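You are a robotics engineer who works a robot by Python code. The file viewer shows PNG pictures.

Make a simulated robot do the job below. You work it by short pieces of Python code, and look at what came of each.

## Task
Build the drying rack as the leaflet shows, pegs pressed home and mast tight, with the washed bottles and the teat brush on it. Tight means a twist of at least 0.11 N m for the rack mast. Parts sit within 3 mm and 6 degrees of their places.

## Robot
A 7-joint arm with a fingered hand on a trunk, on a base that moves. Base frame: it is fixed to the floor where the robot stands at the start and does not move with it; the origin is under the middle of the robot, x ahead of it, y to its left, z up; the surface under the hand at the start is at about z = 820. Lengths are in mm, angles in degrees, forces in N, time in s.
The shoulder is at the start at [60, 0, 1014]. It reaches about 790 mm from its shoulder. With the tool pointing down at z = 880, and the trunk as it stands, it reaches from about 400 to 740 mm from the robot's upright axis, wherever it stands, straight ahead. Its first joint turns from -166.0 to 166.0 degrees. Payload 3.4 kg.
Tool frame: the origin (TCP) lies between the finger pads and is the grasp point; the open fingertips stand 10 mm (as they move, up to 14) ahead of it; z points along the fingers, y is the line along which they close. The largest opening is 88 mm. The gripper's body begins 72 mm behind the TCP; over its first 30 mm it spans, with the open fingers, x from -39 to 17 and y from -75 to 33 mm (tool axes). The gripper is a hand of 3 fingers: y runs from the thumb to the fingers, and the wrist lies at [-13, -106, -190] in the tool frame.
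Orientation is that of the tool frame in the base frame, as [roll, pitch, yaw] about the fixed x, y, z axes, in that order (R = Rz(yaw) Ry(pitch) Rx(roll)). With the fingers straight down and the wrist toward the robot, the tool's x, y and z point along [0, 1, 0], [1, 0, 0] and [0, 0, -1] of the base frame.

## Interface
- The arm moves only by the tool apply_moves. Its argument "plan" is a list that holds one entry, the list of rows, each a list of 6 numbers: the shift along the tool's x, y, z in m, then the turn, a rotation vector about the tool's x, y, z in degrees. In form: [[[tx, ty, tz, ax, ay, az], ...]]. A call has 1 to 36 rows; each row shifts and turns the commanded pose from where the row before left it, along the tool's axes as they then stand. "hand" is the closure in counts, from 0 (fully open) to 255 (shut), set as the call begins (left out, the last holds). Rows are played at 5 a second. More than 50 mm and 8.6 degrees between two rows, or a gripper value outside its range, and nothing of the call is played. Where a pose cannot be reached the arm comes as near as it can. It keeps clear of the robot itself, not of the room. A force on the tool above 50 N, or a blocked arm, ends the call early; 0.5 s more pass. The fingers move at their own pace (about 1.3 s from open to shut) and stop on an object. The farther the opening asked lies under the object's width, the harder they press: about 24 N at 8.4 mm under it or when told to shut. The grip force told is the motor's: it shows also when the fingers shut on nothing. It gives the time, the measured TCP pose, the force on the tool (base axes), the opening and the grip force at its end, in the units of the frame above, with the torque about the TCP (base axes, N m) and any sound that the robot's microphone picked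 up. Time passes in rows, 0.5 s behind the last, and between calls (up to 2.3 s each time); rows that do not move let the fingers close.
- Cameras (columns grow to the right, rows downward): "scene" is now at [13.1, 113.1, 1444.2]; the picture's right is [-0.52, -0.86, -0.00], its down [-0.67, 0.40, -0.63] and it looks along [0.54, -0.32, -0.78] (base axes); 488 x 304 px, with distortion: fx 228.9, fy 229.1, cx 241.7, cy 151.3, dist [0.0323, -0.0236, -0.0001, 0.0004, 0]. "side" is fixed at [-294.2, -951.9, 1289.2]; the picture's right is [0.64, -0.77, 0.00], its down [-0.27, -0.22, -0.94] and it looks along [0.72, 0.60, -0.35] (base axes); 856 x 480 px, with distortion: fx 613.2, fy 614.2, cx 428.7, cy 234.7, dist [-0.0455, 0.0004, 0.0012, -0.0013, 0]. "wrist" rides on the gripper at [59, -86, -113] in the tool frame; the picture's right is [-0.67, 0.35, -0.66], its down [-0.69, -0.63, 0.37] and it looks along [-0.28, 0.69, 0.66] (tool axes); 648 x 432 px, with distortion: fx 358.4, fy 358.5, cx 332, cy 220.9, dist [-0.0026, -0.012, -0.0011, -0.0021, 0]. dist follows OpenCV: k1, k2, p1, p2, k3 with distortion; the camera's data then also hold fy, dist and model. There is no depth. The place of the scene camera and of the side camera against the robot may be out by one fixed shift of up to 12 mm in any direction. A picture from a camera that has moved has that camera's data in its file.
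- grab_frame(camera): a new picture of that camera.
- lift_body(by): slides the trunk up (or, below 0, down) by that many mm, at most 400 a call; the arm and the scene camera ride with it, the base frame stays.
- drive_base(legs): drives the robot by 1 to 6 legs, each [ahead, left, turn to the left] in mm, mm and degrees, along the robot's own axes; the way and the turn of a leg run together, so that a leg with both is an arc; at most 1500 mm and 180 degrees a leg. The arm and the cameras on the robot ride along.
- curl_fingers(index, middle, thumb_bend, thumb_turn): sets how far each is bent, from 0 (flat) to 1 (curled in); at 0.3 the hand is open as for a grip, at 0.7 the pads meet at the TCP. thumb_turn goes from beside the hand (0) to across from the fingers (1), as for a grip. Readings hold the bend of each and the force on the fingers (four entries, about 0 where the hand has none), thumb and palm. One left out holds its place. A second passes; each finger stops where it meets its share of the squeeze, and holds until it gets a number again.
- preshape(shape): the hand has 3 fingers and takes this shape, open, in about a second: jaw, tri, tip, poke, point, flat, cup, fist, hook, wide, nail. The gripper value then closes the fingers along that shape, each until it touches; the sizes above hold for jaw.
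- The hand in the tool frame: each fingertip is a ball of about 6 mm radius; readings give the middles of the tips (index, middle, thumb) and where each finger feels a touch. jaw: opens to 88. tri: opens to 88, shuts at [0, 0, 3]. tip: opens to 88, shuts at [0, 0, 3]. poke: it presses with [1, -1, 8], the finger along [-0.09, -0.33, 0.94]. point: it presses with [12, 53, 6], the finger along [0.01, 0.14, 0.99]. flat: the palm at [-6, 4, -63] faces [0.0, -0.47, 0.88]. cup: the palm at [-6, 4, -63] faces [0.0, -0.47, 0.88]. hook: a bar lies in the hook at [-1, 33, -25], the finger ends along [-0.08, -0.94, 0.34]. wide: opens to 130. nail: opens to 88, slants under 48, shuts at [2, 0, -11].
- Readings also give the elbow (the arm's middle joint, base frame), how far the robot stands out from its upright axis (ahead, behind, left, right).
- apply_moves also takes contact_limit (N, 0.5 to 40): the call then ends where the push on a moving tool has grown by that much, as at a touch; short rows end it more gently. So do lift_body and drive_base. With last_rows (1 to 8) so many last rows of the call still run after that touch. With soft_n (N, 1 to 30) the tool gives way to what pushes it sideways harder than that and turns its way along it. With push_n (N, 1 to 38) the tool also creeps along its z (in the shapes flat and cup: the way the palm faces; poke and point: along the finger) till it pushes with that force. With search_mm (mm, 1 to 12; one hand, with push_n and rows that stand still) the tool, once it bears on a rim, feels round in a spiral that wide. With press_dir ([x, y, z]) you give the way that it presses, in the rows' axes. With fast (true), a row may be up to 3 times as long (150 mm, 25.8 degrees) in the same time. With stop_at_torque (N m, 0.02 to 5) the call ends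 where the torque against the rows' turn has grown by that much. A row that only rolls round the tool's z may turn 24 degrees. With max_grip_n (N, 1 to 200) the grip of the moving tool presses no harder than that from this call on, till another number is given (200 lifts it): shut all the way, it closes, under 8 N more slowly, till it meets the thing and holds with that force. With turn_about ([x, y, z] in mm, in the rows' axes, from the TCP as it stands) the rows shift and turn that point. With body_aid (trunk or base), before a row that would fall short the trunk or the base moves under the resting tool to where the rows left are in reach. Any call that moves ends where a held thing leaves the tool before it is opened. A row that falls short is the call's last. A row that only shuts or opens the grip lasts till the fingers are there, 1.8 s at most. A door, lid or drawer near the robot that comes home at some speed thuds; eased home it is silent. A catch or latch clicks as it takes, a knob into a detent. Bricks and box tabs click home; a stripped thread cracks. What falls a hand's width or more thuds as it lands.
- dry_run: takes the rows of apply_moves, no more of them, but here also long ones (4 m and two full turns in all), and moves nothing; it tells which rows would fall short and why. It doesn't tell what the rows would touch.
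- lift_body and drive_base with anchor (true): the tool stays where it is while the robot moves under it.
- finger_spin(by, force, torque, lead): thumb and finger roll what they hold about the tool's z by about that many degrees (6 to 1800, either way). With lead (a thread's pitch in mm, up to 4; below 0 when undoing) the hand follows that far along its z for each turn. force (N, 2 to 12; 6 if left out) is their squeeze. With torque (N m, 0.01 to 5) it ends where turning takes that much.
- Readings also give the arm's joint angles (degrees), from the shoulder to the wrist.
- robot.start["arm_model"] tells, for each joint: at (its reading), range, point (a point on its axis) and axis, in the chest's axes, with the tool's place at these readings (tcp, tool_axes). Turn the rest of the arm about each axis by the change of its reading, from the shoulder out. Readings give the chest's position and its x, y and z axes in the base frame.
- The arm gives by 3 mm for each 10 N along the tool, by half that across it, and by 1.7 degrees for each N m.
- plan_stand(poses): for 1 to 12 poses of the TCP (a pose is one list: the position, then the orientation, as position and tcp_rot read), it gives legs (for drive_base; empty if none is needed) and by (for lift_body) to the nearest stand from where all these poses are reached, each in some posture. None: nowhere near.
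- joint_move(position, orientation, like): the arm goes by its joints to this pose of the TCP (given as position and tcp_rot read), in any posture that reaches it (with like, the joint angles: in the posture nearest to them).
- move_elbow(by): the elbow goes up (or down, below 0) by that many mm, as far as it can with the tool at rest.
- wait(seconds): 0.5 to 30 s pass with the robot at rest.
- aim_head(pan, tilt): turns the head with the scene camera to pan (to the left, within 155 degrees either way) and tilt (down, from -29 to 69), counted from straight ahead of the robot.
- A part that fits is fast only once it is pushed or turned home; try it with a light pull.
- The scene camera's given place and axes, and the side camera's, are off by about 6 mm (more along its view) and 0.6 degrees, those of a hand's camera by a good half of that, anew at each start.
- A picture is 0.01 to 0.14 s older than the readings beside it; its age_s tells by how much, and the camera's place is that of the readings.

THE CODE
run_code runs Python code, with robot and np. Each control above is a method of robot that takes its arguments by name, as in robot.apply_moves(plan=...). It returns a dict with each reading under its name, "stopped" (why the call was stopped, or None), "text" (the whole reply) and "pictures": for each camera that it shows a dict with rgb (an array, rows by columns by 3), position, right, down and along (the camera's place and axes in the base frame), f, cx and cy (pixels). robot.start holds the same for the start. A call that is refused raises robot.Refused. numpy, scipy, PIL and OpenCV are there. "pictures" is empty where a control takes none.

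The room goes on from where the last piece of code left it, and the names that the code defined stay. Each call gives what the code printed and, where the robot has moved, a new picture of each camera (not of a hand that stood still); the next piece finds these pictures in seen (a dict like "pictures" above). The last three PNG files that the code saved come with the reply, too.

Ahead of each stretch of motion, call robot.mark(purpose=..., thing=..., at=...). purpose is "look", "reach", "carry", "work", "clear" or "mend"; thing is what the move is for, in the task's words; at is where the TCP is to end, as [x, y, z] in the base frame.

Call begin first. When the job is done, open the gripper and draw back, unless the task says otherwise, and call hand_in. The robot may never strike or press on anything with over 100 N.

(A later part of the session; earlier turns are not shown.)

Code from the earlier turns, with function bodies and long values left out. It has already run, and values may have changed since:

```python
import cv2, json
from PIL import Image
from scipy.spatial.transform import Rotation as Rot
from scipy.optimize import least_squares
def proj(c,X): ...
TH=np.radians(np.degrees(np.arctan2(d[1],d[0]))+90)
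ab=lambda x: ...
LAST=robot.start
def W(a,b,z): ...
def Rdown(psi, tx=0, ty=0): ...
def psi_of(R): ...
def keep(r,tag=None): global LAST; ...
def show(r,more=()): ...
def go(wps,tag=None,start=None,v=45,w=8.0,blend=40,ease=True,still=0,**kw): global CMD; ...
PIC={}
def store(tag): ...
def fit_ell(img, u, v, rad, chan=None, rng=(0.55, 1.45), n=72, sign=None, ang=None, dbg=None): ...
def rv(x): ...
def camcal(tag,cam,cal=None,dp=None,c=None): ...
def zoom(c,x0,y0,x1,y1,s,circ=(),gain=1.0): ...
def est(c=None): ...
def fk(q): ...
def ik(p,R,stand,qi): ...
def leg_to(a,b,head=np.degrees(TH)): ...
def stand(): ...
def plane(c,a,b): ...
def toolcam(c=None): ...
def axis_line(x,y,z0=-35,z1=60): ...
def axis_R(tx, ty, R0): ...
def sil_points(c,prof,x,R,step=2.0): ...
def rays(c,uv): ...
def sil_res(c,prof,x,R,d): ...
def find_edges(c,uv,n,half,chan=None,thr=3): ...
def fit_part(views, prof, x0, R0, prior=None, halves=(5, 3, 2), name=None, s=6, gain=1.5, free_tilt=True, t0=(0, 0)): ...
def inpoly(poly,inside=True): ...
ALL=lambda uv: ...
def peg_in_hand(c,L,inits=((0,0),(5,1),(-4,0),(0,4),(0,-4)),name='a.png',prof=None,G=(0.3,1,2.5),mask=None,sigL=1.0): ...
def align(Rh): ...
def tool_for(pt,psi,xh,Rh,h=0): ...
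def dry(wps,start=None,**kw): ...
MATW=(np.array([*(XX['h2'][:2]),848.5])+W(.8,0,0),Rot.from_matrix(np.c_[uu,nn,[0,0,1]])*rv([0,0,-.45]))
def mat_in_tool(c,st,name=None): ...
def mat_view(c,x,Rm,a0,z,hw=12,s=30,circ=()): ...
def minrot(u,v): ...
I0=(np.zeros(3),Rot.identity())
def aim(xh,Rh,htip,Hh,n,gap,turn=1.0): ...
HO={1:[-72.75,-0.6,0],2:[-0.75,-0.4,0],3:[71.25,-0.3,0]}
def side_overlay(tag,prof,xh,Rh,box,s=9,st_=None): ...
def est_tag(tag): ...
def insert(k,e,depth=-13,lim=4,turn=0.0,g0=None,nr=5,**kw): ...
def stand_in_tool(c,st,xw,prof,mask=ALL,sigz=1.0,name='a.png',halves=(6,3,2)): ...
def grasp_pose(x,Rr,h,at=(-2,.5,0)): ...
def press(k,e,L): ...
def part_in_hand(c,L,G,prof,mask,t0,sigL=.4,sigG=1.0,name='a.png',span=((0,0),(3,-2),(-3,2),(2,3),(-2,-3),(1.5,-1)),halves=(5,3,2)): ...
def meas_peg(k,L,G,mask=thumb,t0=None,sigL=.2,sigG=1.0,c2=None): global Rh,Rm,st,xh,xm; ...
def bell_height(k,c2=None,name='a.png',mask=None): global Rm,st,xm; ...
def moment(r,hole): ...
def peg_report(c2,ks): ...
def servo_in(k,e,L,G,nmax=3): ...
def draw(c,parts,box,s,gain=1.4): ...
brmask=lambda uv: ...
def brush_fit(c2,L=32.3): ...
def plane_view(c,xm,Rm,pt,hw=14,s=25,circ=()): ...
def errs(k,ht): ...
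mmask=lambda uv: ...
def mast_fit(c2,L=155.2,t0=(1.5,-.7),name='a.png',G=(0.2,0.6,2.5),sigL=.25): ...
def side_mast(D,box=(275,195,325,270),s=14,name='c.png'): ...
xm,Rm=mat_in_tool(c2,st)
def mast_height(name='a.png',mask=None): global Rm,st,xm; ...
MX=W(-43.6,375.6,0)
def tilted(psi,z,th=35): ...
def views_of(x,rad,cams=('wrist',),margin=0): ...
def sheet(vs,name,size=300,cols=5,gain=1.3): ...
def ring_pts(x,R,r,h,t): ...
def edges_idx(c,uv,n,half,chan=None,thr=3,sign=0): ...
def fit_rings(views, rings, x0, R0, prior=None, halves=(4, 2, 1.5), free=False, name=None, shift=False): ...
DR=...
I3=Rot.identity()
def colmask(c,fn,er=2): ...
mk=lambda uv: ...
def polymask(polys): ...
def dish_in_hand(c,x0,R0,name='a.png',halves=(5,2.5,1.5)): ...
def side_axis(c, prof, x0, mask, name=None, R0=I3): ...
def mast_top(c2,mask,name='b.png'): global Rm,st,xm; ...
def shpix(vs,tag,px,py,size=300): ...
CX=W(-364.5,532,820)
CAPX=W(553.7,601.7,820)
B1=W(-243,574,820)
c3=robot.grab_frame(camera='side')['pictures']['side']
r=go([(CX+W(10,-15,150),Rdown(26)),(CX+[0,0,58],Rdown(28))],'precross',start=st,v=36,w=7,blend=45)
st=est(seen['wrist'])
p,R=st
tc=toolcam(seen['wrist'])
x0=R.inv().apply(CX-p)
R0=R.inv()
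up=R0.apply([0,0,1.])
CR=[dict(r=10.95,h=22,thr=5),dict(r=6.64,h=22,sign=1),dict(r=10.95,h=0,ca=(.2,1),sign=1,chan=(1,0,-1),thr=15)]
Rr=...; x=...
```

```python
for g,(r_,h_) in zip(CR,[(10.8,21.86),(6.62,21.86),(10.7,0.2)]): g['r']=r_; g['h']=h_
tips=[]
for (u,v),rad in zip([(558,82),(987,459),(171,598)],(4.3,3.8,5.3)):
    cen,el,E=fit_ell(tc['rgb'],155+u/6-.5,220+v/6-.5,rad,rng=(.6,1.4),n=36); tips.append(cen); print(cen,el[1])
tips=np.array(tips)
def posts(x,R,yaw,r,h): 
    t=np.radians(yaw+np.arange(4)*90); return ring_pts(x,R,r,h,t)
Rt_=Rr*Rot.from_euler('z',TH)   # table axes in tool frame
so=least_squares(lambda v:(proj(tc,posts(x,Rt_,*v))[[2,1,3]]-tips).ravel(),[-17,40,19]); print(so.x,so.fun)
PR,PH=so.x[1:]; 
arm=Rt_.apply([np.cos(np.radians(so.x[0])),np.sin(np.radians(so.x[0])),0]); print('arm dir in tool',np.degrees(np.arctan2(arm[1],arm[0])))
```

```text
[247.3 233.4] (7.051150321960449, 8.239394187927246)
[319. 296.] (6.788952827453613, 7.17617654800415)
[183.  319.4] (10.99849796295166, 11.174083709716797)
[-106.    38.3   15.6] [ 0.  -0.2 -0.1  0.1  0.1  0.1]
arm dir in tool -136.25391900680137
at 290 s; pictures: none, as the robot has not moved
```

```python
tgt,Rn=grasp_pose(x,Rr,16.3,at=(-1.5,-1.0,3))
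robot.mark(purpose='reach',thing='cross',at=[float(v) for v in p+R.apply(tgt)])
r=go([(tgt*[1,1,.5],Rn),(tgt,Rn)],'crossdown',start=I0,v=12,blend=8,contact_limit=4)
c2=robot.grab_frame(camera='wrist')['pictures']['wrist']; st2=est(c2); tc=toolcam(c2)
CX=p+R.apply(x); p,R=st2
x0=R.inv().apply(CX-p); R0=R.inv(); up=R0.apply([0,0,1.])
x,Rr=fit_rings([(tc,lambda uv:(uv[:,0]<338))],CR,x0,R0,prior=lambda x,Rr:np.r_[((x-x0)@up)/1.5,(Rr.as_matrix()[:,2]-up)*57.3/.2],halves=(5,2.5,1.5),name='a.png')
print(x0)
if r['stopped'] is None and np.hypot(x[0]+1.5,x[1]+1)<2.2 and abs(x[2]-19.3)<1.6:
    r=keep(robot.apply_moves(plan=[[[0.]*6]*5],hand=255,max_grip_n=8),'crossgrip'); show(r,('finger forces','fingertips'))
```

```text
t 291.7 stop: None | ab [-369.9  532.5  841.4] psi 27.8 z-axis [-0.2  0.2] F [-0.3  1.   0.3] T [0.03, 0.01, 0.0] w 44.5 gf 0.1
rings origin [-2.64, -1.35, 20.4] up [0.1, 0.3, -57.3] rms 0.10 160
[-2.8 -1.4 20.5]
t 293.8 stop: None | ab [-369.9  532.5  841.6] psi 27.8 z-axis [-0.2  0.2] F [-0.2 -0.2 -0.8] T [0.01, -0.02, 0.03] w 13.6 gf 7.8
   finger forces [4.1, 3.4, 0.1, 0.1, 6.8, 0.0]
   fingertips [[6.1, 9.3, 2.7], [-9.0, 12.6, 2.7], [0.1, -15.8, 1.7]]
   > touch: [[3.1, 6.9, 2.0], [-8.1, 9.3, 3.0], [-1.2, -11.1, 3.5]]
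at 294 s; pictures: scene, wrist, side, a.png
```

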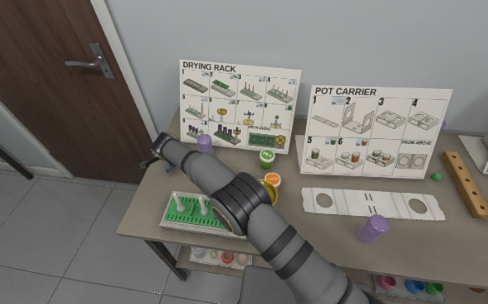

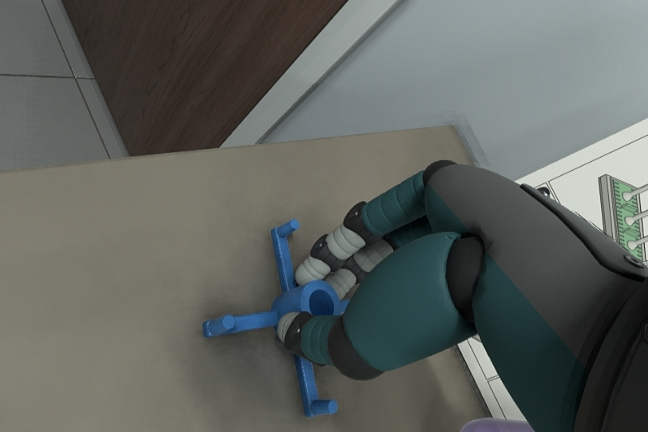

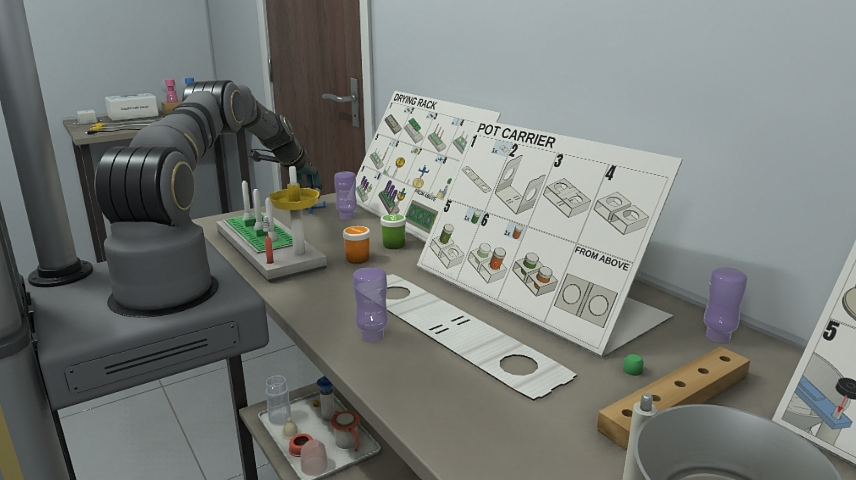

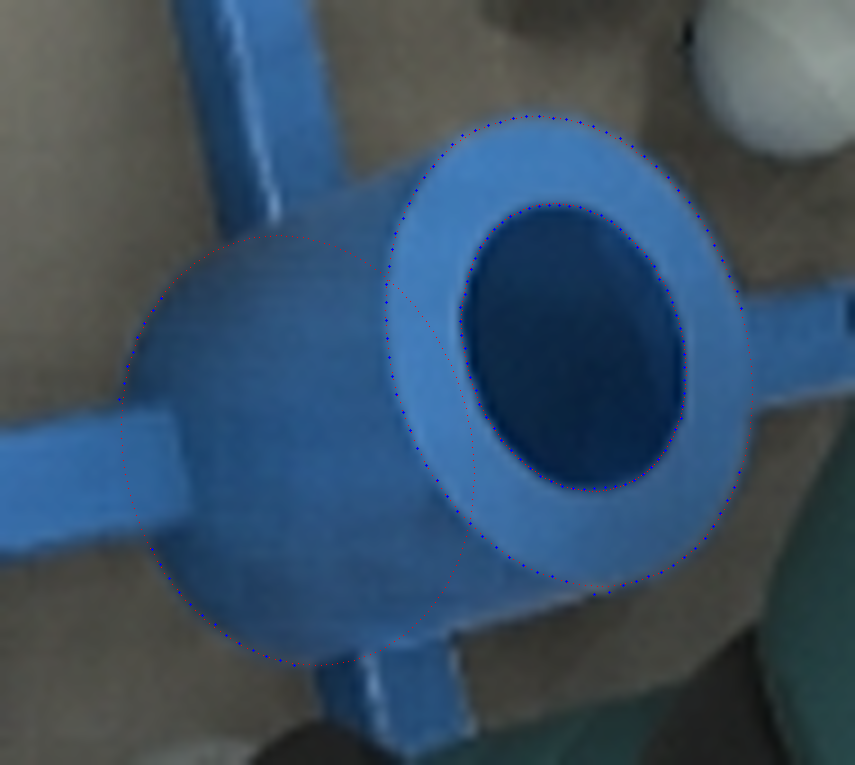

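```python
store('crossgrip')
def fit_circ(c,mask,circs,x0,R0,halves=(3,2,1.2),name=None,prior=None):
    v=np.r_[x0,0,0,0.]
    def pts(v,g,t): return v[:3]+(R0*rv(v[3:])).apply(np.c_[g['c'][0]+g['r']*np.cos(t),g['c'][1]+g['r']*np.sin(t),g['c'][2]+0*t])
    for hf in halves:
        D=[]
        for g in circs:
            t=np.linspace(0,2*np.pi,int(20+g['r']*4),endpoint=False); uv=proj(c,pts(v,g,t)); tg=np.roll(uv,-1,0)-np.roll(uv,1,0); n=np.c_[tg[:,1],-tg[:,0]]; n/=np.linalg.norm(n,axis=1)[:,None]; n*=np.sign(((uv-uv.mean(0))*n).sum(1))[:,None]
            cd=(R0*rv(v[3:])).inv().apply(c['position']-v[:3]); ca=(np.cos(t)*cd[0]+np.sin(t)*cd[1])/np.hypot(cd[0],cd[1]); lo,hi=g.get('ca',(-1,1))
            e,ok=edges_idx(c,uv,n,hf,g.get('chan'),g.get('thr',4),g.get('sign',0)); ok&=mask(uv)&(ca>=lo)&(ca<=hi)
            if ok.sum(): D.append((g,t[ok],e[ok],n[ok]))
        def f(v):
            out=[((proj(c,pts(v,g,t))-e)*n).sum(1)/.3 for g,t,e,n in D]
            if prior: out.append(np.atleast_1d(prior(v[:3],R0*rv(v[3:])))*3)
            return np.concatenate(out)
        so=least_squares(f,v,loss='soft_l1'); v=so.x
    R=R0*rv(v[3:])
    if name:
        al=np.vstack([proj(c,pts(v,g,np.linspace(0,6.284,int(30*g['r'])))) for g in circs]); lo=np.maximum(al.min(0)-12,0).astype(int); hi=np.minimum(al.max(0)+12,c['rgb'].shape[1::-1]).astype(int); s=max(2,min(10,int(1000/max(hi-lo))))
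        im=zoom(c,*lo,*hi,s,gain=1.4)
        for q in al: cv2.circle(im,tuple(((q-lo+.5)*s).astype(int).tolist()),0,(255,0,0),-1)
        for g,t,e,n in D:
            for q in e: cv2.circle(im,tuple(((q-lo+.5)*s).astype(int).tolist()),1,(255,255,0),-1)
        Image.fromarray(im).save(name)
    ax=R.as_matrix()[:,0]
    print('circ origin',np.round(v[:3],2).tolist(),'up',np.round(R.as_matrix()[:,2]*57.3,1).tolist(),'x dir %.1f'%np.degrees(np.arctan2(ax[1],ax[0])),'rms %.2f'%(np.sqrt(np.median(so.fun**2))*.3),[len(d[1]) for d in D])
    return v[:3],R
CC=[dict(c=(0,0,21.86),r=10.8,thr=5),dict(c=(0,0,21.86),r=6.62,sign=1),dict(c=(0,0,.2),r=10.7,ca=(.2,1),sign=1,chan=(1,0,-1),thr=15)]+[dict(c=(PR*np.cos(t),PR*np.sin(t),PH),r=2.35,sign=-1,chan=(-.5,0,1),thr=3) for t in np.arange(4)*np.pi/2]
# check the model on the hover picture, then the gripped one
tc0=toolcam(PIC['precross']['pics']['wrist'])
xx,RR=fit_circ(tc0,lambda uv:~((uv[:,0]>258)&(uv[:,1]>338)&(uv[:,1]<388)),CC,np.array([2.49,2.6,56.62]),Rt_*rv([0,0,-106]))
mkc=polymask([[(274,325),(285,309),(340,313),(346,298),(440,150),(648,150),(648,432),(352,385),(300,372),(274,348)]])
xh,Rh=fit_circ(toolcam(seen['wrist']),mkc,CC,np.array([-2.6,-1.9,20.4]),RR,name='a.png',halves=(4,2,1.2))
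```

```text
crossgrip cam in tool [  58.8  -86.  -111.6]
circ origin [2.44, 2.69, 56.71] up [-0.0, -0.5, -57.3] x dir -136.1 rms 0.10 [63, 46, 13, 14, 29, 29, 29]
circ origin [-4.19, -3.47, 19.92] up [-0.4, 0.6, -57.3] x dir -134.4 rms 0.13 [31, 29, 8, 29, 29, 29]
at 294 s; pictures: a.png
```

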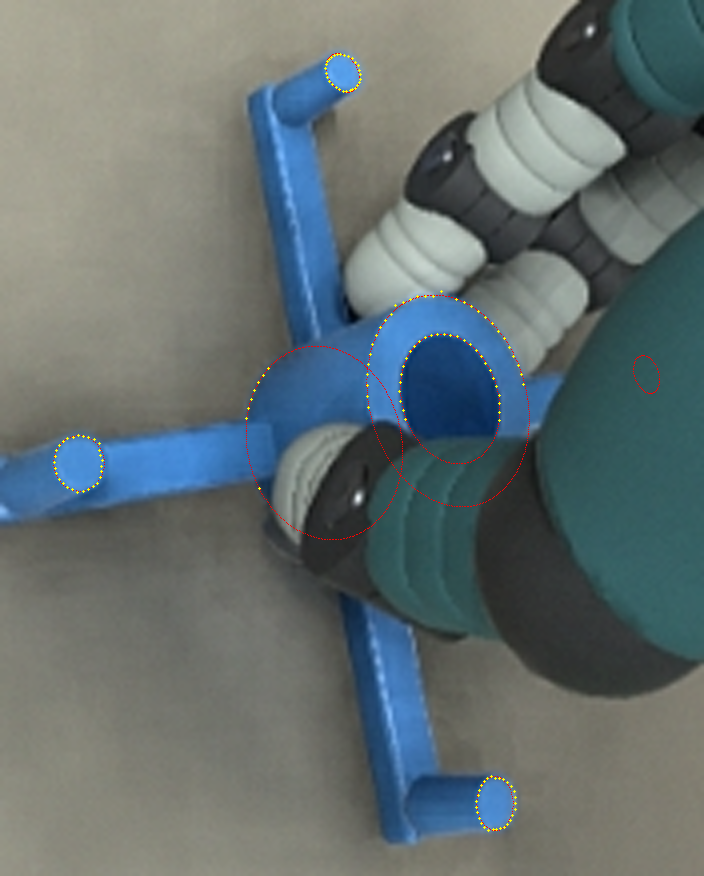

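```python
st=est(seen['wrist']); p,R=st
cands=[MATW[1]*rv([0,0,45+90*k])*Rh.inv() for k in range(4)]; Rt=min(cands,key=lambda R_:abs(psi_of(R_))); print(psi_of(Rt),ab(Rt.as_matrix()[:,2])*57.3)
pt=np.r_[MX[:2],1012+15]-Rt.apply(xh); print(ab(pt))
wps=[(p+[0,0,90],R),(W(-140,422,1058),Rdown(5)),(pt+[0,0,10],Rt),(pt,Rt)]
if dry(wps,st,v=36):
    robot.mark(purpose='carry',thing='cross',at=[float(v) for v in pt])
    r=go(wps,'crosshover',start=st,v=36,w=7,blend=35); show(r,('finger forces','fingertips','joint angles'))
```

```text
0.10876920310806155 [  0.4   0.6 -57.3]
[ -47.9  378.9 1046.9]
15 every row is in reach

t 297.4 stop: None | ab [ -46.2  378.1 1046.2] psi 0.6 z-axis [0.4 0.5] F [-0.5 -0.5  0.3] T [-0.03, 0.04, 0.0] w 12.6 gf 7.9
   > touch: [[2.8, 6.0, 3.3], [-7.7, 8.9, 3.5], [-0.9, -10.9, 3.2]]
t 297.4 stop: None | ab [ -46.2  378.1 1046.2] psi 0.6 z-axis [0.4 0.5] F [-0.5 -0.5  0.3] T [-0.03, 0.04, 0.0] w 12.6 gf 7.9
   finger forces [4.0, 4.1, 0.0, 0.0, 6.8, 0.0]
   fingertips [[5.1, 9.4, 3.8], [-9.6, 11.6, 3.0], [1.1, -15.5, 3.0]]
   joint angles [-57.8, -23.4, -12.3, 134.5, -42.8, 47.9, 68.3]
   > touch: [[2.8, 6.0, 3.3], [-7.7, 8.9, 3.5], [-0.9, -10.9, 3.2]]
at 297 s; pictures: scene, wrist, side
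```

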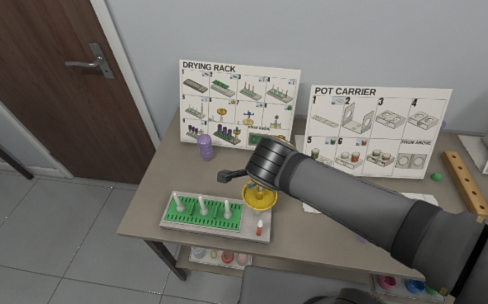

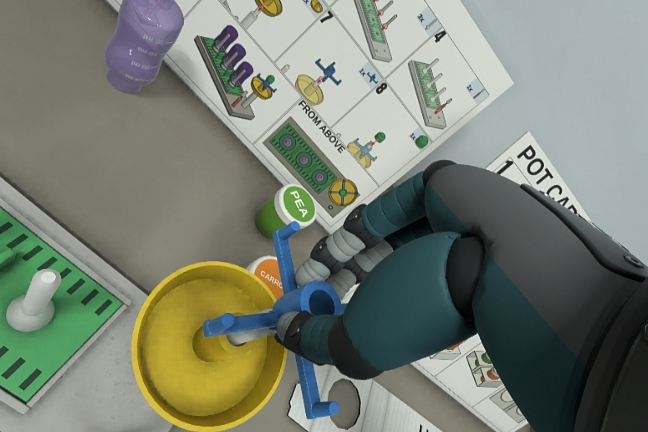

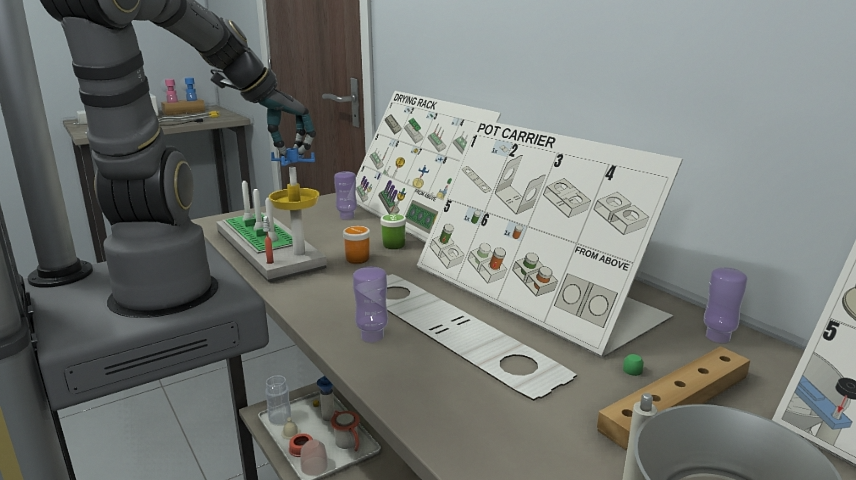

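```python
store('crosshover')
c2=seen['wrist']; tc=toolcam(c2)
xh,Rh=fit_circ(tc,mkc,CC,xh,Rh,name='a.png',halves=(4,2,1.2))
def dish_ref(c2,mask,name='b.png'):
    global st,xm,Rm
    st=est(c2); p,R=st; tc=toolcam(c2)
    xa=R.inv().apply(np.r_[MX[:2],945.1]-p); upa=R.inv().apply([0,0,1.])
    try:
        xm,Rm=mat_in_tool(c2,st); upb=Rm.as_matrix()[:,2]; xb=xm+Rm.apply(HO['far'])+100.8*upb
    except Exception as e: print('no mat',e); xb,upb=xa,upa
    xd,Rd=fit_rings([(tc,mask)],DR,xb,R.inv(),prior=lambda x,R_:np.r_[((x-xb)@upb)/2,(R_.as_matrix()[:,2]-upb)*57.3/1.5],halves=(5,2.5,1.5),name=name)
    xd=xd+Rd.apply([0,0,17])-17*upb
    tops=[xa+66.5*upa,xb+66.5*upb,xd+66.5*upb]
    for n_,t_ in zip(('arm','mat','dish'),tops): print(n_,np.round(t_,2).tolist())
    print('up',np.round(upb*57.3,1))
    return tops,upb
blue=colmask(c2,lambda I:(I[...,2]>I[...,0]*1.35)&(I[...,2]>70),3)
tops,n=dish_ref(c2,lambda uv:blue(uv)&mkc(uv))
mx=Rm.apply([1,0,0]); print('mat x dir',np.degrees(np.arctan2(mx[1],mx[0])))
Image.fromarray(zoom(seen['side'],265,135,325,215,12,gain=1.3)).save('c.png')
```

```text
crosshover cam in tool [  59.9  -86.4 -113.2]
circ origin [-5.2, -3.85, 19.77] up [2.2, 1.4, -57.2] x dir -132.8 rms 0.16 [32, 29, 7, 29, 25, 29]
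slots 4 corr [-0.31, -0.9, -0.54, -0.01, -0.05, -0.11] rms px 0.18
rings origin [-2.49, -5.0, 99.59] up [-0.3, 0.3, -57.3] rms 0.18 471
arm [-2.84, -2.94, 34.65]
mat [-3.12, -3.46, 34.15]
dish [-2.83, -4.47, 33.1]
up [ -0.3   0.5 -57.3]
mat x dir -179.06807016442394
at 297 s; pictures: a.png, b.png, c.png
```

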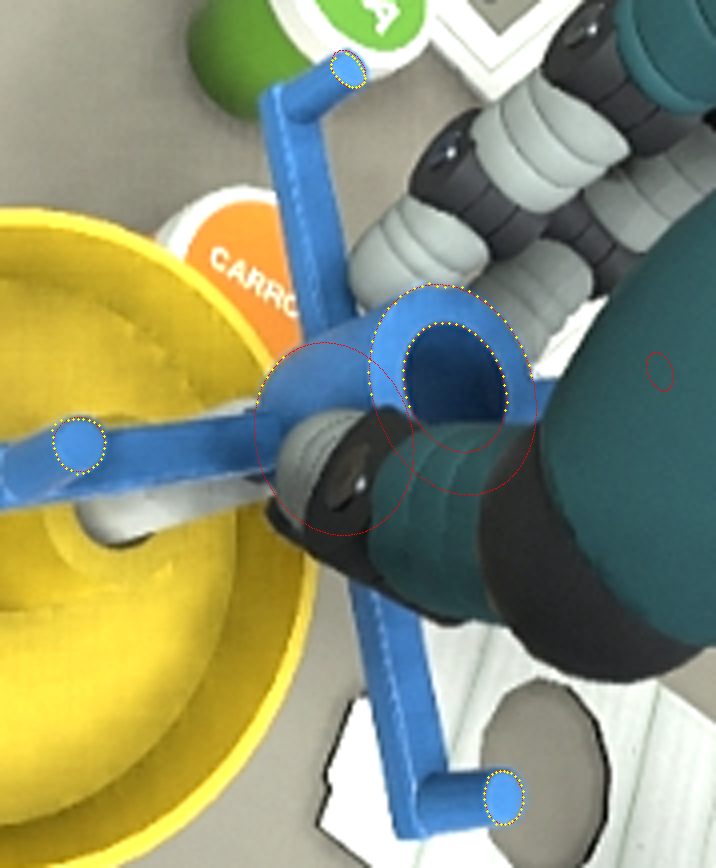

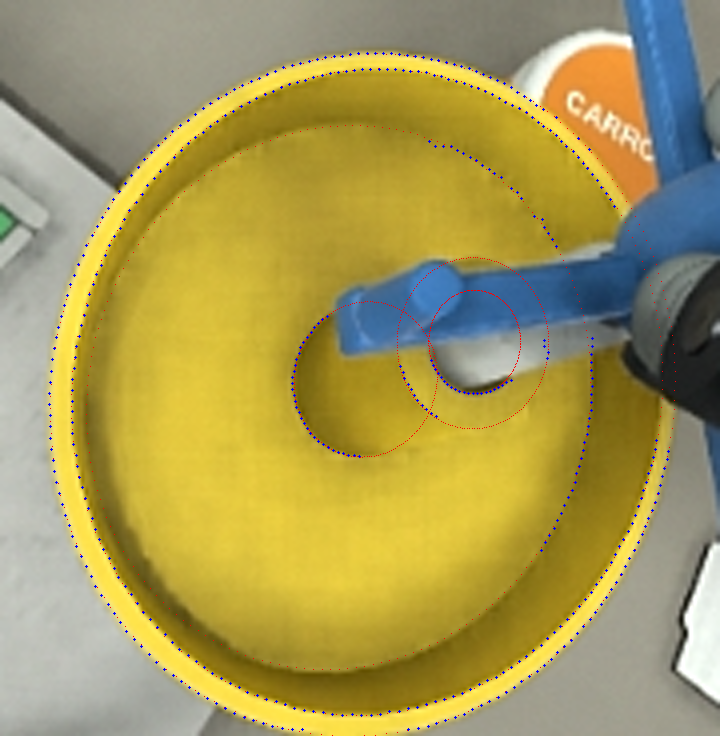

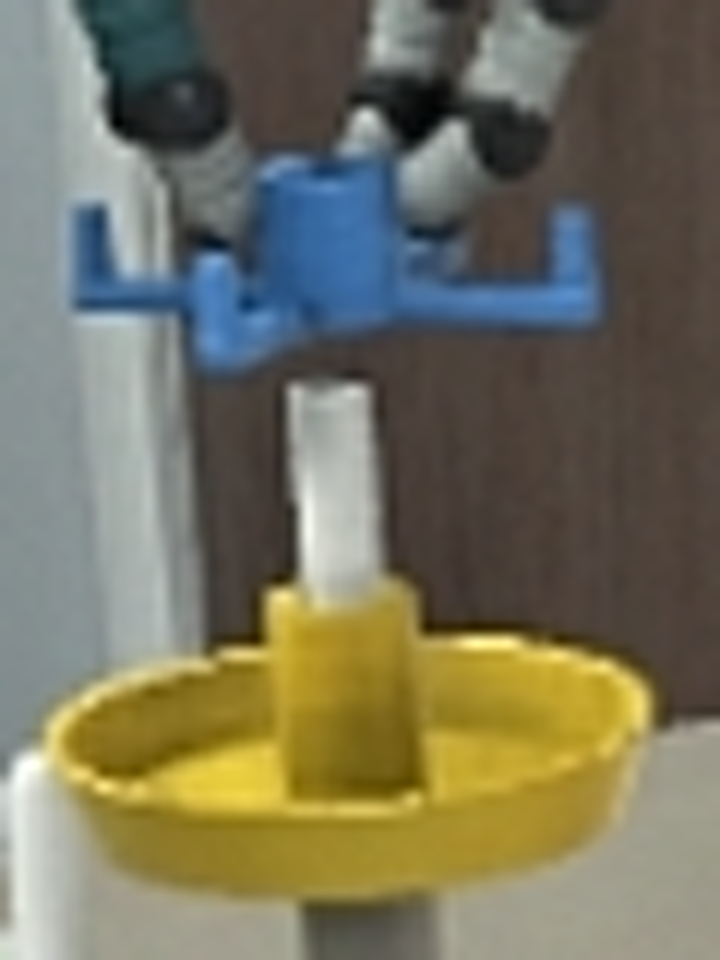

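```python
Ht=np.array([-2.9,-3.9,33.8])
Rn=Rm*rv([0,0,-45])*Rh.inv(); 
Rn=min([Rm*rv([0,0,45+90*k])*Rh.inv() for k in range(4)],key=lambda R_:R_.magnitude()); print(np.degrees(Rn.as_rotvec()))
p1=Ht+6*n-Rn.apply(xh); p2=Ht-35.5*n-Rn.apply(xh); print(p1,p2)
robot.mark(purpose='carry',thing='cross',at=[float(v) for v in st[0]+st[1].apply(p2)])
r=go([(p1,Rn),(p2,Rn)],'crosslower',start=I0,v=3.5,w=1.2,blend=2,contact_limit=3)
show(r,('finger forces','fingertips'))
```

```text
[-0.8  2.5 -1.2]
[ 1.5 -0.4  7.8] [ 1.7 -0.8 49.3]
t 301.2 stop: stopped in row 16: the force on the tool changed by as much as was asked; the commanded pose now lies on the row's line, as far along as the tool got | ab [ -48.3  378.  1001.1] psi 1.5 z-axis [-2.1  1.1] F [-0.1 -0.2  1.3] T [-0.01, 0.03, 0.01] w 12.7 gf 7.7
   > touch: [[3.3, 5.7, 3.1], [-8.1, 7.8, 3.0], [-0.2, -12.0, 2.7]]
t 301.2 stop: stopped in row 16: the force on the tool changed by as much as was asked; the commanded pose now lies on the row's line, as far along as the tool got | ab [ -48.3  378.  1001.1] psi 1.5 z-axis [-2.1  1.1] F [-0.1 -0.2  1.3] T [-0.01, 0.03, 0.01] w 12.7 gf 7.7
   finger forces [4.2, 4.0, 0.0, 0.0, 7.9, 0.1]
   fingertips [[5.1, 9.4, 3.8], [-9.6, 11.6, 3.0], [1.1, -15.5, 3.0]]
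   > touch: [[3.3, 5.7, 3.1], [-8.1, 7.8, 3.0], [-0.2, -12.0, 2.7]]
at 301 s; pictures: scene, wrist, side
```

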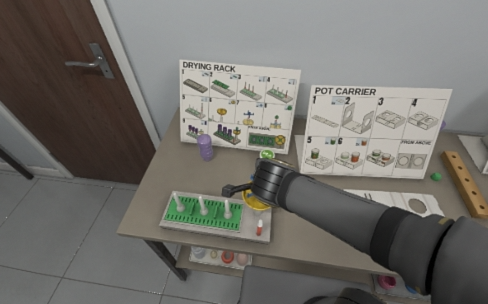

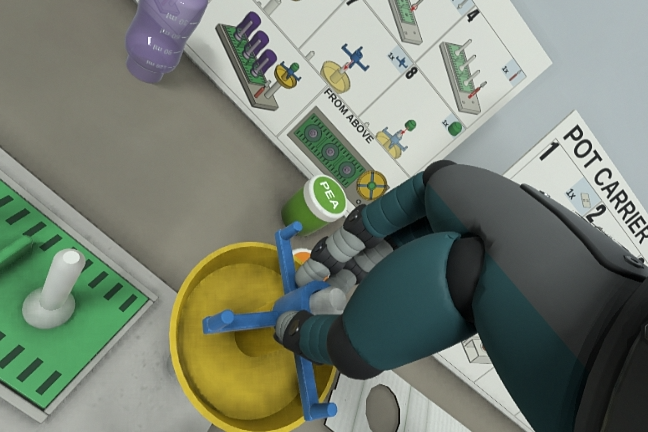

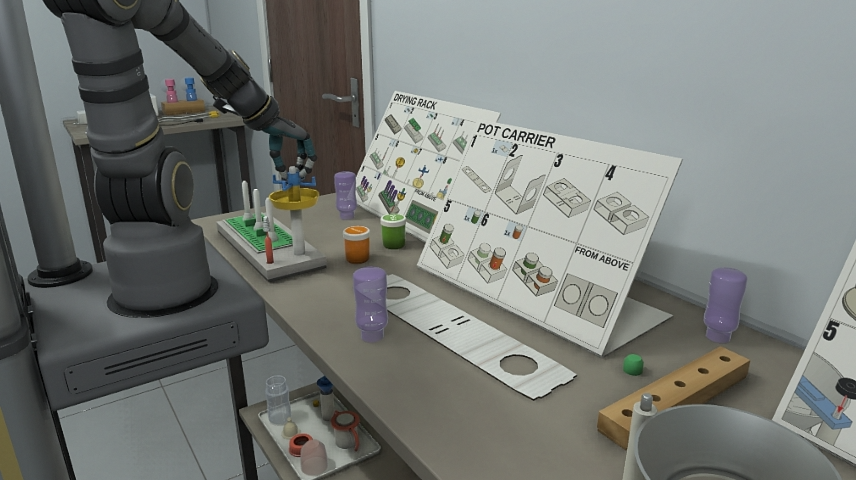

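```python
store('crossset')
c2=seen['wrist']; tc=toolcam(c2)
mk2=lambda uv:mkc(uv)&~((uv[:,0]>305)&(uv[:,1]>284)&(uv[:,1]<330))
xh,Rh=fit_circ(tc,mk2,CC,xh,Rh,halves=(3,2,1.2))
blue=colmask(c2,lambda I:(I[...,2]>I[...,0]*1.35)&(I[...,2]>70),3)
tops,n=dish_ref(c2,lambda uv:blue(uv)&mkc(uv),name=None)
print('cross bottom over mast shoulder',(xh-tops[1])@n+66.5,(xh-tops[2])@n+66.5,'yaw',np.degrees((Rm.inv()*Rh).as_rotvec()))
cs=camcal(None,'side',c=seen['side'])
CAP=[(12.5,0),(12.5,16),(11.8,19),(10,21.3),(7.5,22.5)]
A=draw(cs,[(CAP,CAPX,I3)],np.array([613,345,655,385]),16)
cw=camcal('start','wrist'); uv=proj(cw,CAPX+[0,0,11])[0].astype(int)
B=draw(cw,[(CAP,CAPX,I3)],np.array([uv[0]-20,uv[1]-20,uv[0]+20,uv[1]+20]),16)
Image.fromarray(np.hstack([A,B])).save('a.png')
Image.fromarray(np.hstack([zoom(seen['side'],265,150,325,215,12,gain=1.3),zoom(c2,355,100,420,165,12,gain=1.1)])).save('b.png')
```

```text
crossset cam in tool [  59.6  -85.2 -113.9]
circ origin [-5.11, -3.77, 19.58] up [1.8, 0.9, -57.3] x dir -131.1 rms 0.20 [20, 9, 25, 28, 29]
slots 6 corr [-0.06, 0.03, -0.14, -0.01, 0.12, -0.07] rms px 0.20
rings origin [-6.77, -4.99, 55.45] up [2.2, 1.2, -57.2] rms 0.20 273
arm [-4.44, -3.12, -10.16]
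mat [-4.97, -2.76, -10.06]
dish [-4.37, -3.59, -11.0]
up [  2.    1.2 -57.3]
cross bottom over mast shoulder 36.86205494870032 35.91827524352114 yaw [  0.2   0.3 -47. ]
at 301 s; pictures: a.png, b.png
```

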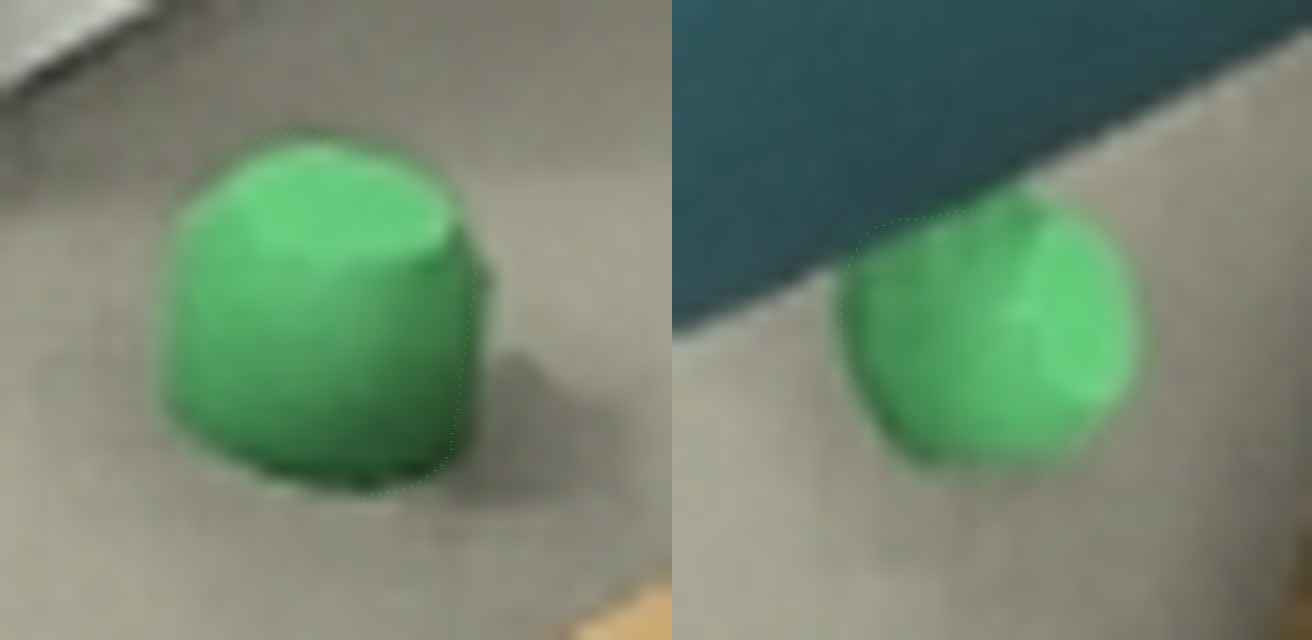

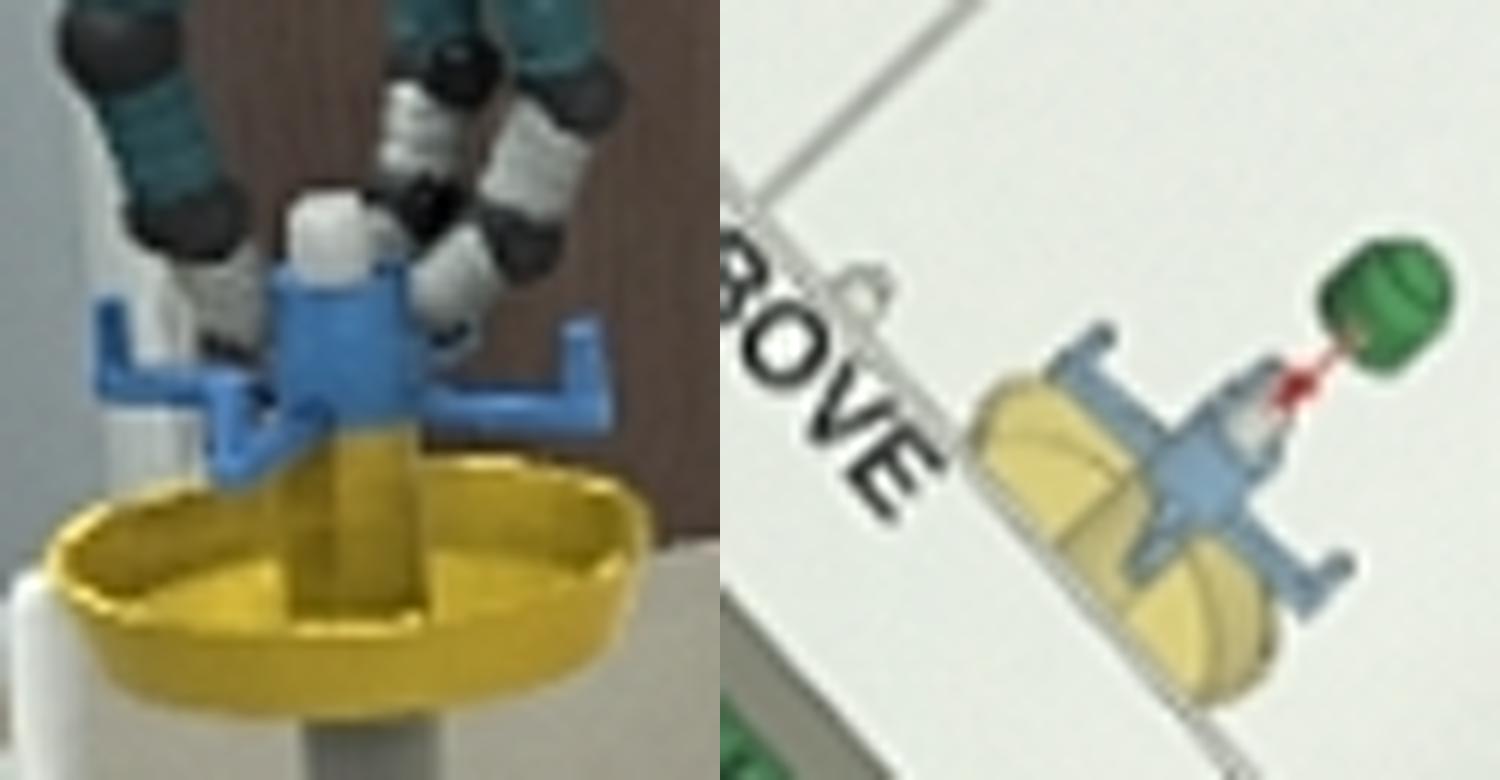

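```python
CAPX=W(554.3,601.3,820)
p,R=est()
wps=[(p+[0,0,62],R),(W(110,450,1055),Rdown(-10)),(W(420,520,1005),Rdown(-33)),(CAPX+W(-8,-8,125),Rdown(-41)),(CAPX+[0,0,58],Rdown(-41))]
if dry(wps,(p,R),v=42,blend=35):
    robot.mark(purpose='clear',thing='cross',at=[float(v) for v in p+[0,0,55]])
    r=keep(robot.apply_moves(plan=[[[0.]*6]*2],hand=120),'crossopen'); show(r,('finger forces',))
    assert r['grip_width']>30
    robot.mark(purpose='reach',thing='cap',at=[float(v) for v in CAPX+[0,0,58]])
    r=go(wps,'precap',start=est(),v=42,w=7,blend=30); show(r,('joint angles',))
```

```text
20 every row is in reach

t 303.0 stop: None | ab [ -48.2  378.2 1000.9] psi 1.5 z-axis [-2.1  1.1] F [-0.1 -1.  -0.1] T [0.01, -0.02, 0.0] w 45.9 gf 0.1
   finger forces [0.0, 0.1, 0.0, 0.0, 0.1, 0.1]
t 308.2 stop: None | ab [553.1 602.2 877.7] psi -41.0 z-axis [0. 0.] F [0.6 0.7 0.5] T [-0.01, 0.02, -0.02] w 45.9 gf 0.0
t 308.2 stop: None | ab [553.1 602.2 877.7] psi -41.0 z-axis [0. 0.] F [0.6 0.7 0.5] T [-0.01, 0.02, -0.02] w 45.9 gf 0.0
   joint angles [-119.1, -73.0, -129.6, 46.3, -63.2, 40.8, 22.6]
at 308 s; pictures: scene, wrist, side
```

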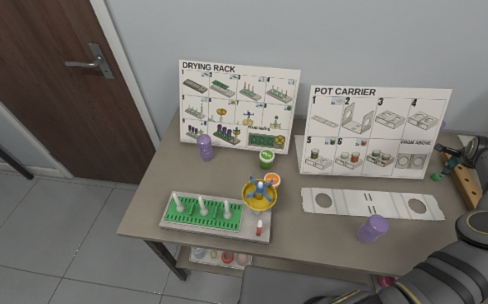

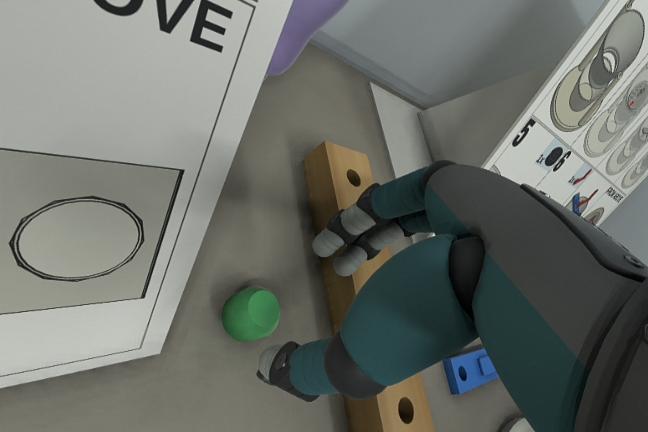

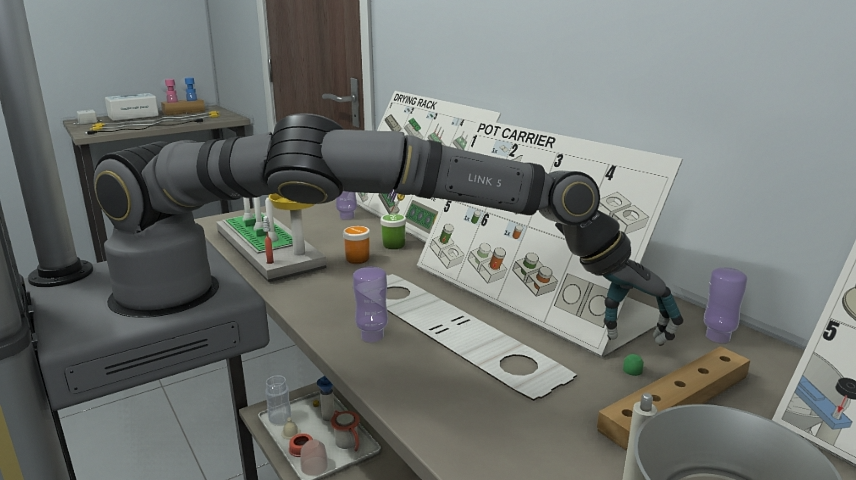

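```python
store('precap'); print(LAST['elbow'],ab(np.array(LAST['elbow'])),LAST['chest position'])
st=est(seen['wrist']); p,R=st; tc=toolcam(seen['wrist'])
x0=R.inv().apply(CAPX-p); R0=R.inv(); up=R0.apply([0,0,1.])
KR=[dict(r=8.3,h=21.5,sign=-1,thr=3,ca=(-.2,1)),dict(r=8.3,h=21.5,sign=-1,chan=(-1,2,-1),thr=10,ca=(-1,-.7)),dict(r=12.8,h=0,ca=(.2,1),sign=-1,chan=(-1,2,-1),thr=10),dict(r=12.8,h=15,ca=(-.45,-.05),sign=-1,chan=(-1,2,-1),thr=10)]
x,Rr=fit_rings([(tc,ALL)],KR,x0,R0,prior=lambda x,Rr:np.r_[((x-x0)@up)/.3,(Rr.as_matrix()[:,2]-up)*57.3/.1],halves=(4,2.5,1.5),free=True,name='a.png')
print(x0,x,ab(p+R.apply(x)))
Image.fromarray(zoom(seen['wrist'],212,275,292,352,12,gain=1.7)).save('b.png')
dry([(CAPX+[0,0,13],R)],st)
```

```text
precap cam in tool [  58.5  -86.4 -112.7]
[146.5, -390.0, 1120.5] [ 334.3  248.7 1120.5] [6.1, -130.6, 1065.7]
rings origin [1.68, 0.98, 57.68] up [-0.1, 0.1, -57.3] rms 0.12 93
[(10.19, 22.05), (9.85, 18.27), (12.44, -0.56), (9.18, 19.58)]
[-0.8 -0.3 57.7] [ 1.7  1.  57.7] [553.3 603.8 820. ]
1 every row is in reach
at 308 s; pictures: scene, wrist, side, a.png, b.png
```

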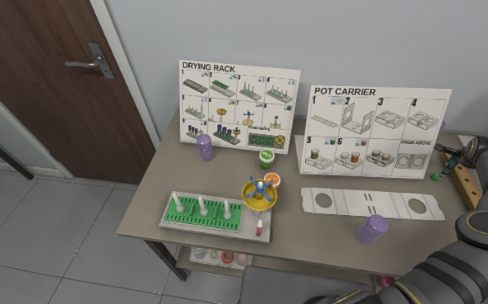

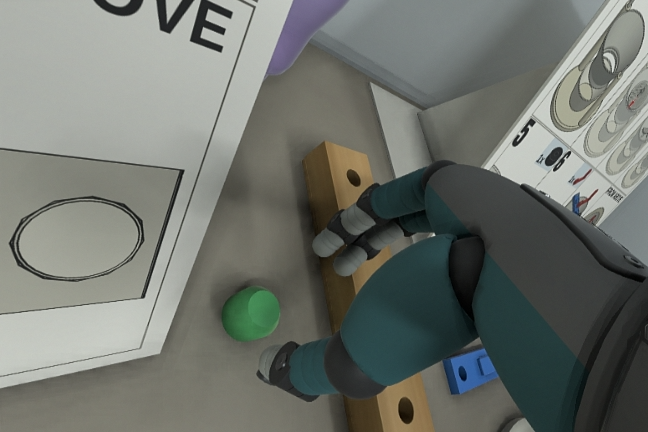

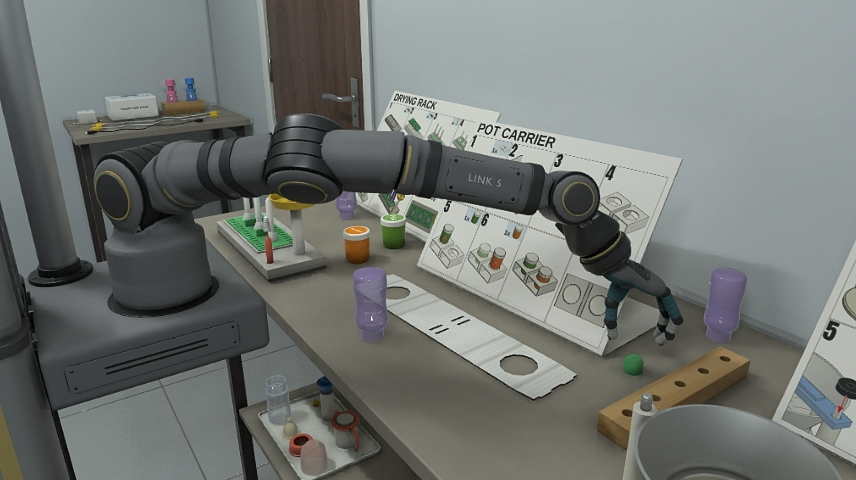

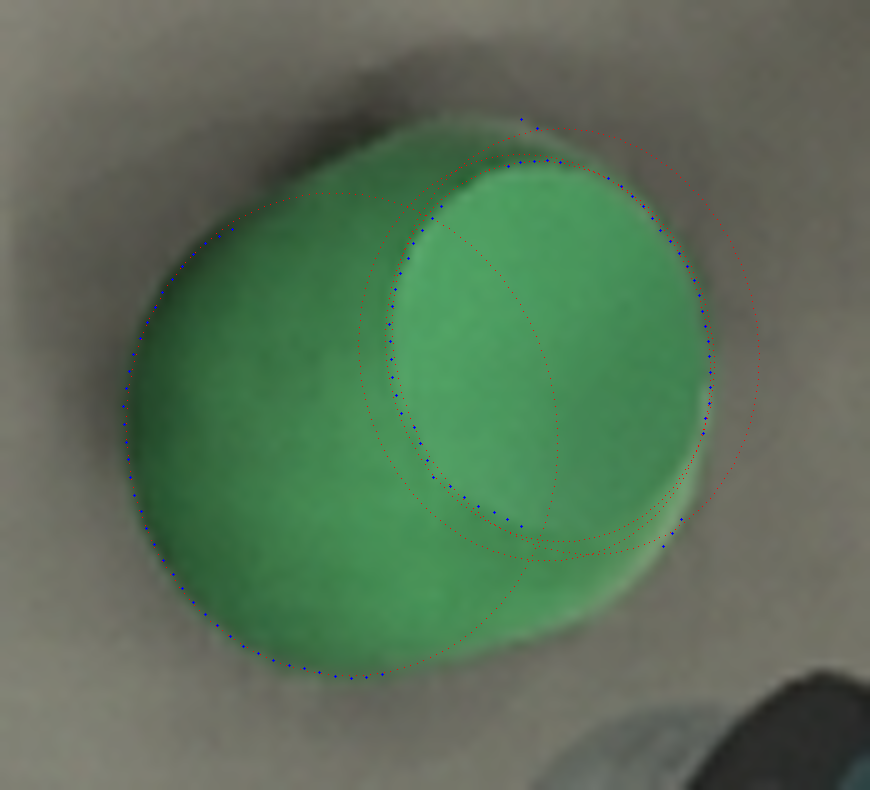

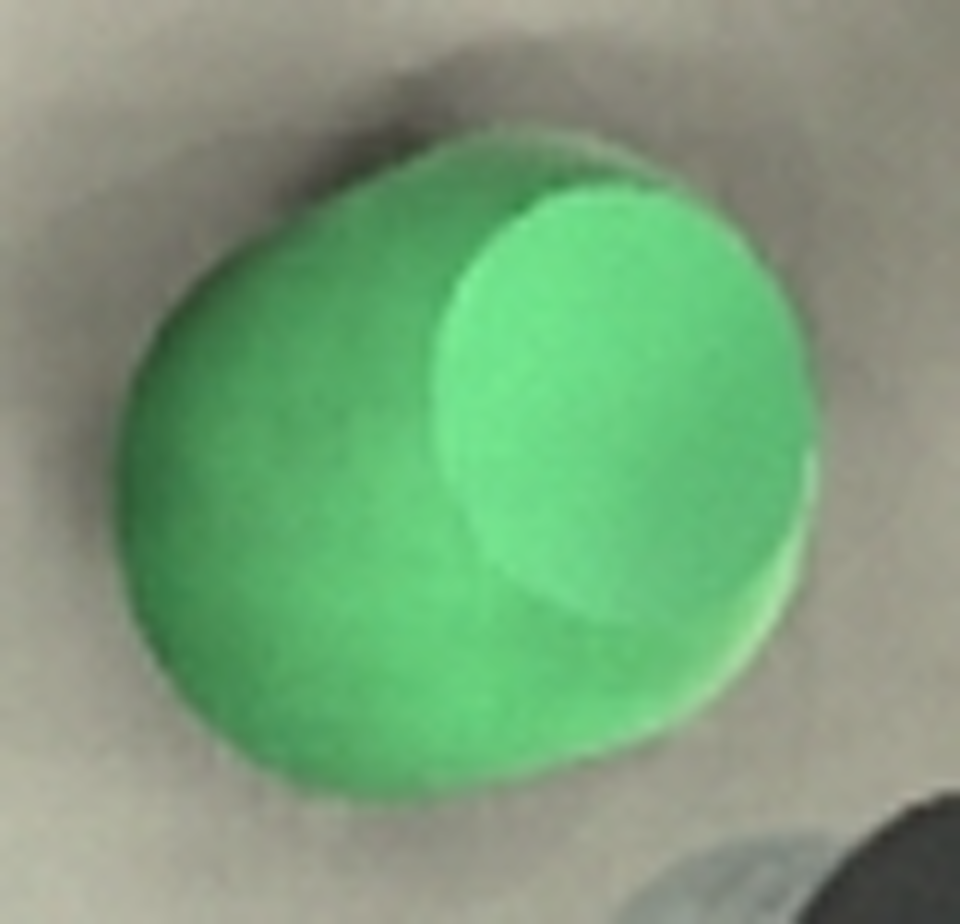

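```python
GC=(-1,2,-1)
def sil_edges(c,prof,x,R,half,mask=ALL,chan=None,thr=4,sign=0,step=1.0):
    uv,n=sil_points(c,prof,x,R,step); n=n*np.sign(((uv-uv.mean(0))*n).sum(1).mean()); e,ok=edges_idx(c,uv,n,half,chan,thr,sign); return e[ok&mask(uv)]
cs=camcal(None,'side',c=seen['side'])
cen,el,Etop=fit_ell(tc['rgb'],212+625/12-.5,275+405/12-.5,((212+625/12-.5,275+405/12-.5),(30.5,37.5),-17),rng=(.92,1.08),chan=(0,1,0),sign=-1); print(cen,el)
v=np.r_[x0[:2],12.3,13,16,9,21.5,0,0]
def prof_(v): return [(v[2],0),(v[3],v[4]),(v[5],v[6])]
for hf in(4,2,1.5):
    xx=np.r_[v[:2],x0[2]]; E1=sil_edges(tc,prof_(v),xx,R0,hf,chan=GC,thr=8,sign=-1); xs=p+R.apply(xx)+np.array([v[7],0,v[8]]); E2=sil_edges(cs,prof_(v),xs,I3,min(hf,2),chan=GC,thr=8,sign=-1)
    D1,D2,D3=rays(tc,E1),rays(cs,E2),rays(tc,Etop)
    def f(v):
        xx=np.r_[v[:2],x0[2]]; o=R0.inv().apply(tc['position']-xx); d=R0.inv().apply(D3); q=o+d*((v[6]-o[2])/d[:,2])[:,None]
        return np.r_[sil_res(tc,prof_(v),xx,R0,D1)/.3,sil_res(cs,prof_(v),p+R.apply(xx)+np.array([v[7],0,v[8]]),I3,D2)/.3,(np.hypot(q[:,0],q[:,1])-v[5])/.15,v[7:]/3]
    so=least_squares(f,v,loss='soft_l1'); v=so.x; print(np.round(v,2).tolist(),np.sqrt(np.median(so.fun**2))*.3)
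CAP=prof_(v); x=np.r_[v[:2],x0[2]]; Rr=R0
im=draw(tc,[(CAP,x,R0)],np.array([212,275,292,352]),10,1.7); 
for q in proj(tc,ring_pts(x,R0,v[5],v[6],np.linspace(0,6.28,80))): cv2.circle(im,tuple(((q-[212,275]+.5)*10).astype(int).tolist()),1,(255,0,0),-1)
Image.fromarray(im).save('a.png')
```

```text
[263.7 308.5] ((263.68450927734375, 308.5370788574219), (31.912792205810547, 37.356163024902344), 163.8532257080078)
[1.73, 0.96, 12.58, 12.59, 9.28, 8.95, 19.7, 0.88, -0.33] 0.1223917946041205
[1.77, 0.88, 12.51, 12.78, 11.35, 8.95, 19.84, 1.11, -0.58] 0.09602976311213496
[1.78, 0.89, 12.52, 12.77, 12.75, 8.94, 19.83, 1.07, -0.56] 0.09189188359166366
at 308 s; pictures: a.png
```

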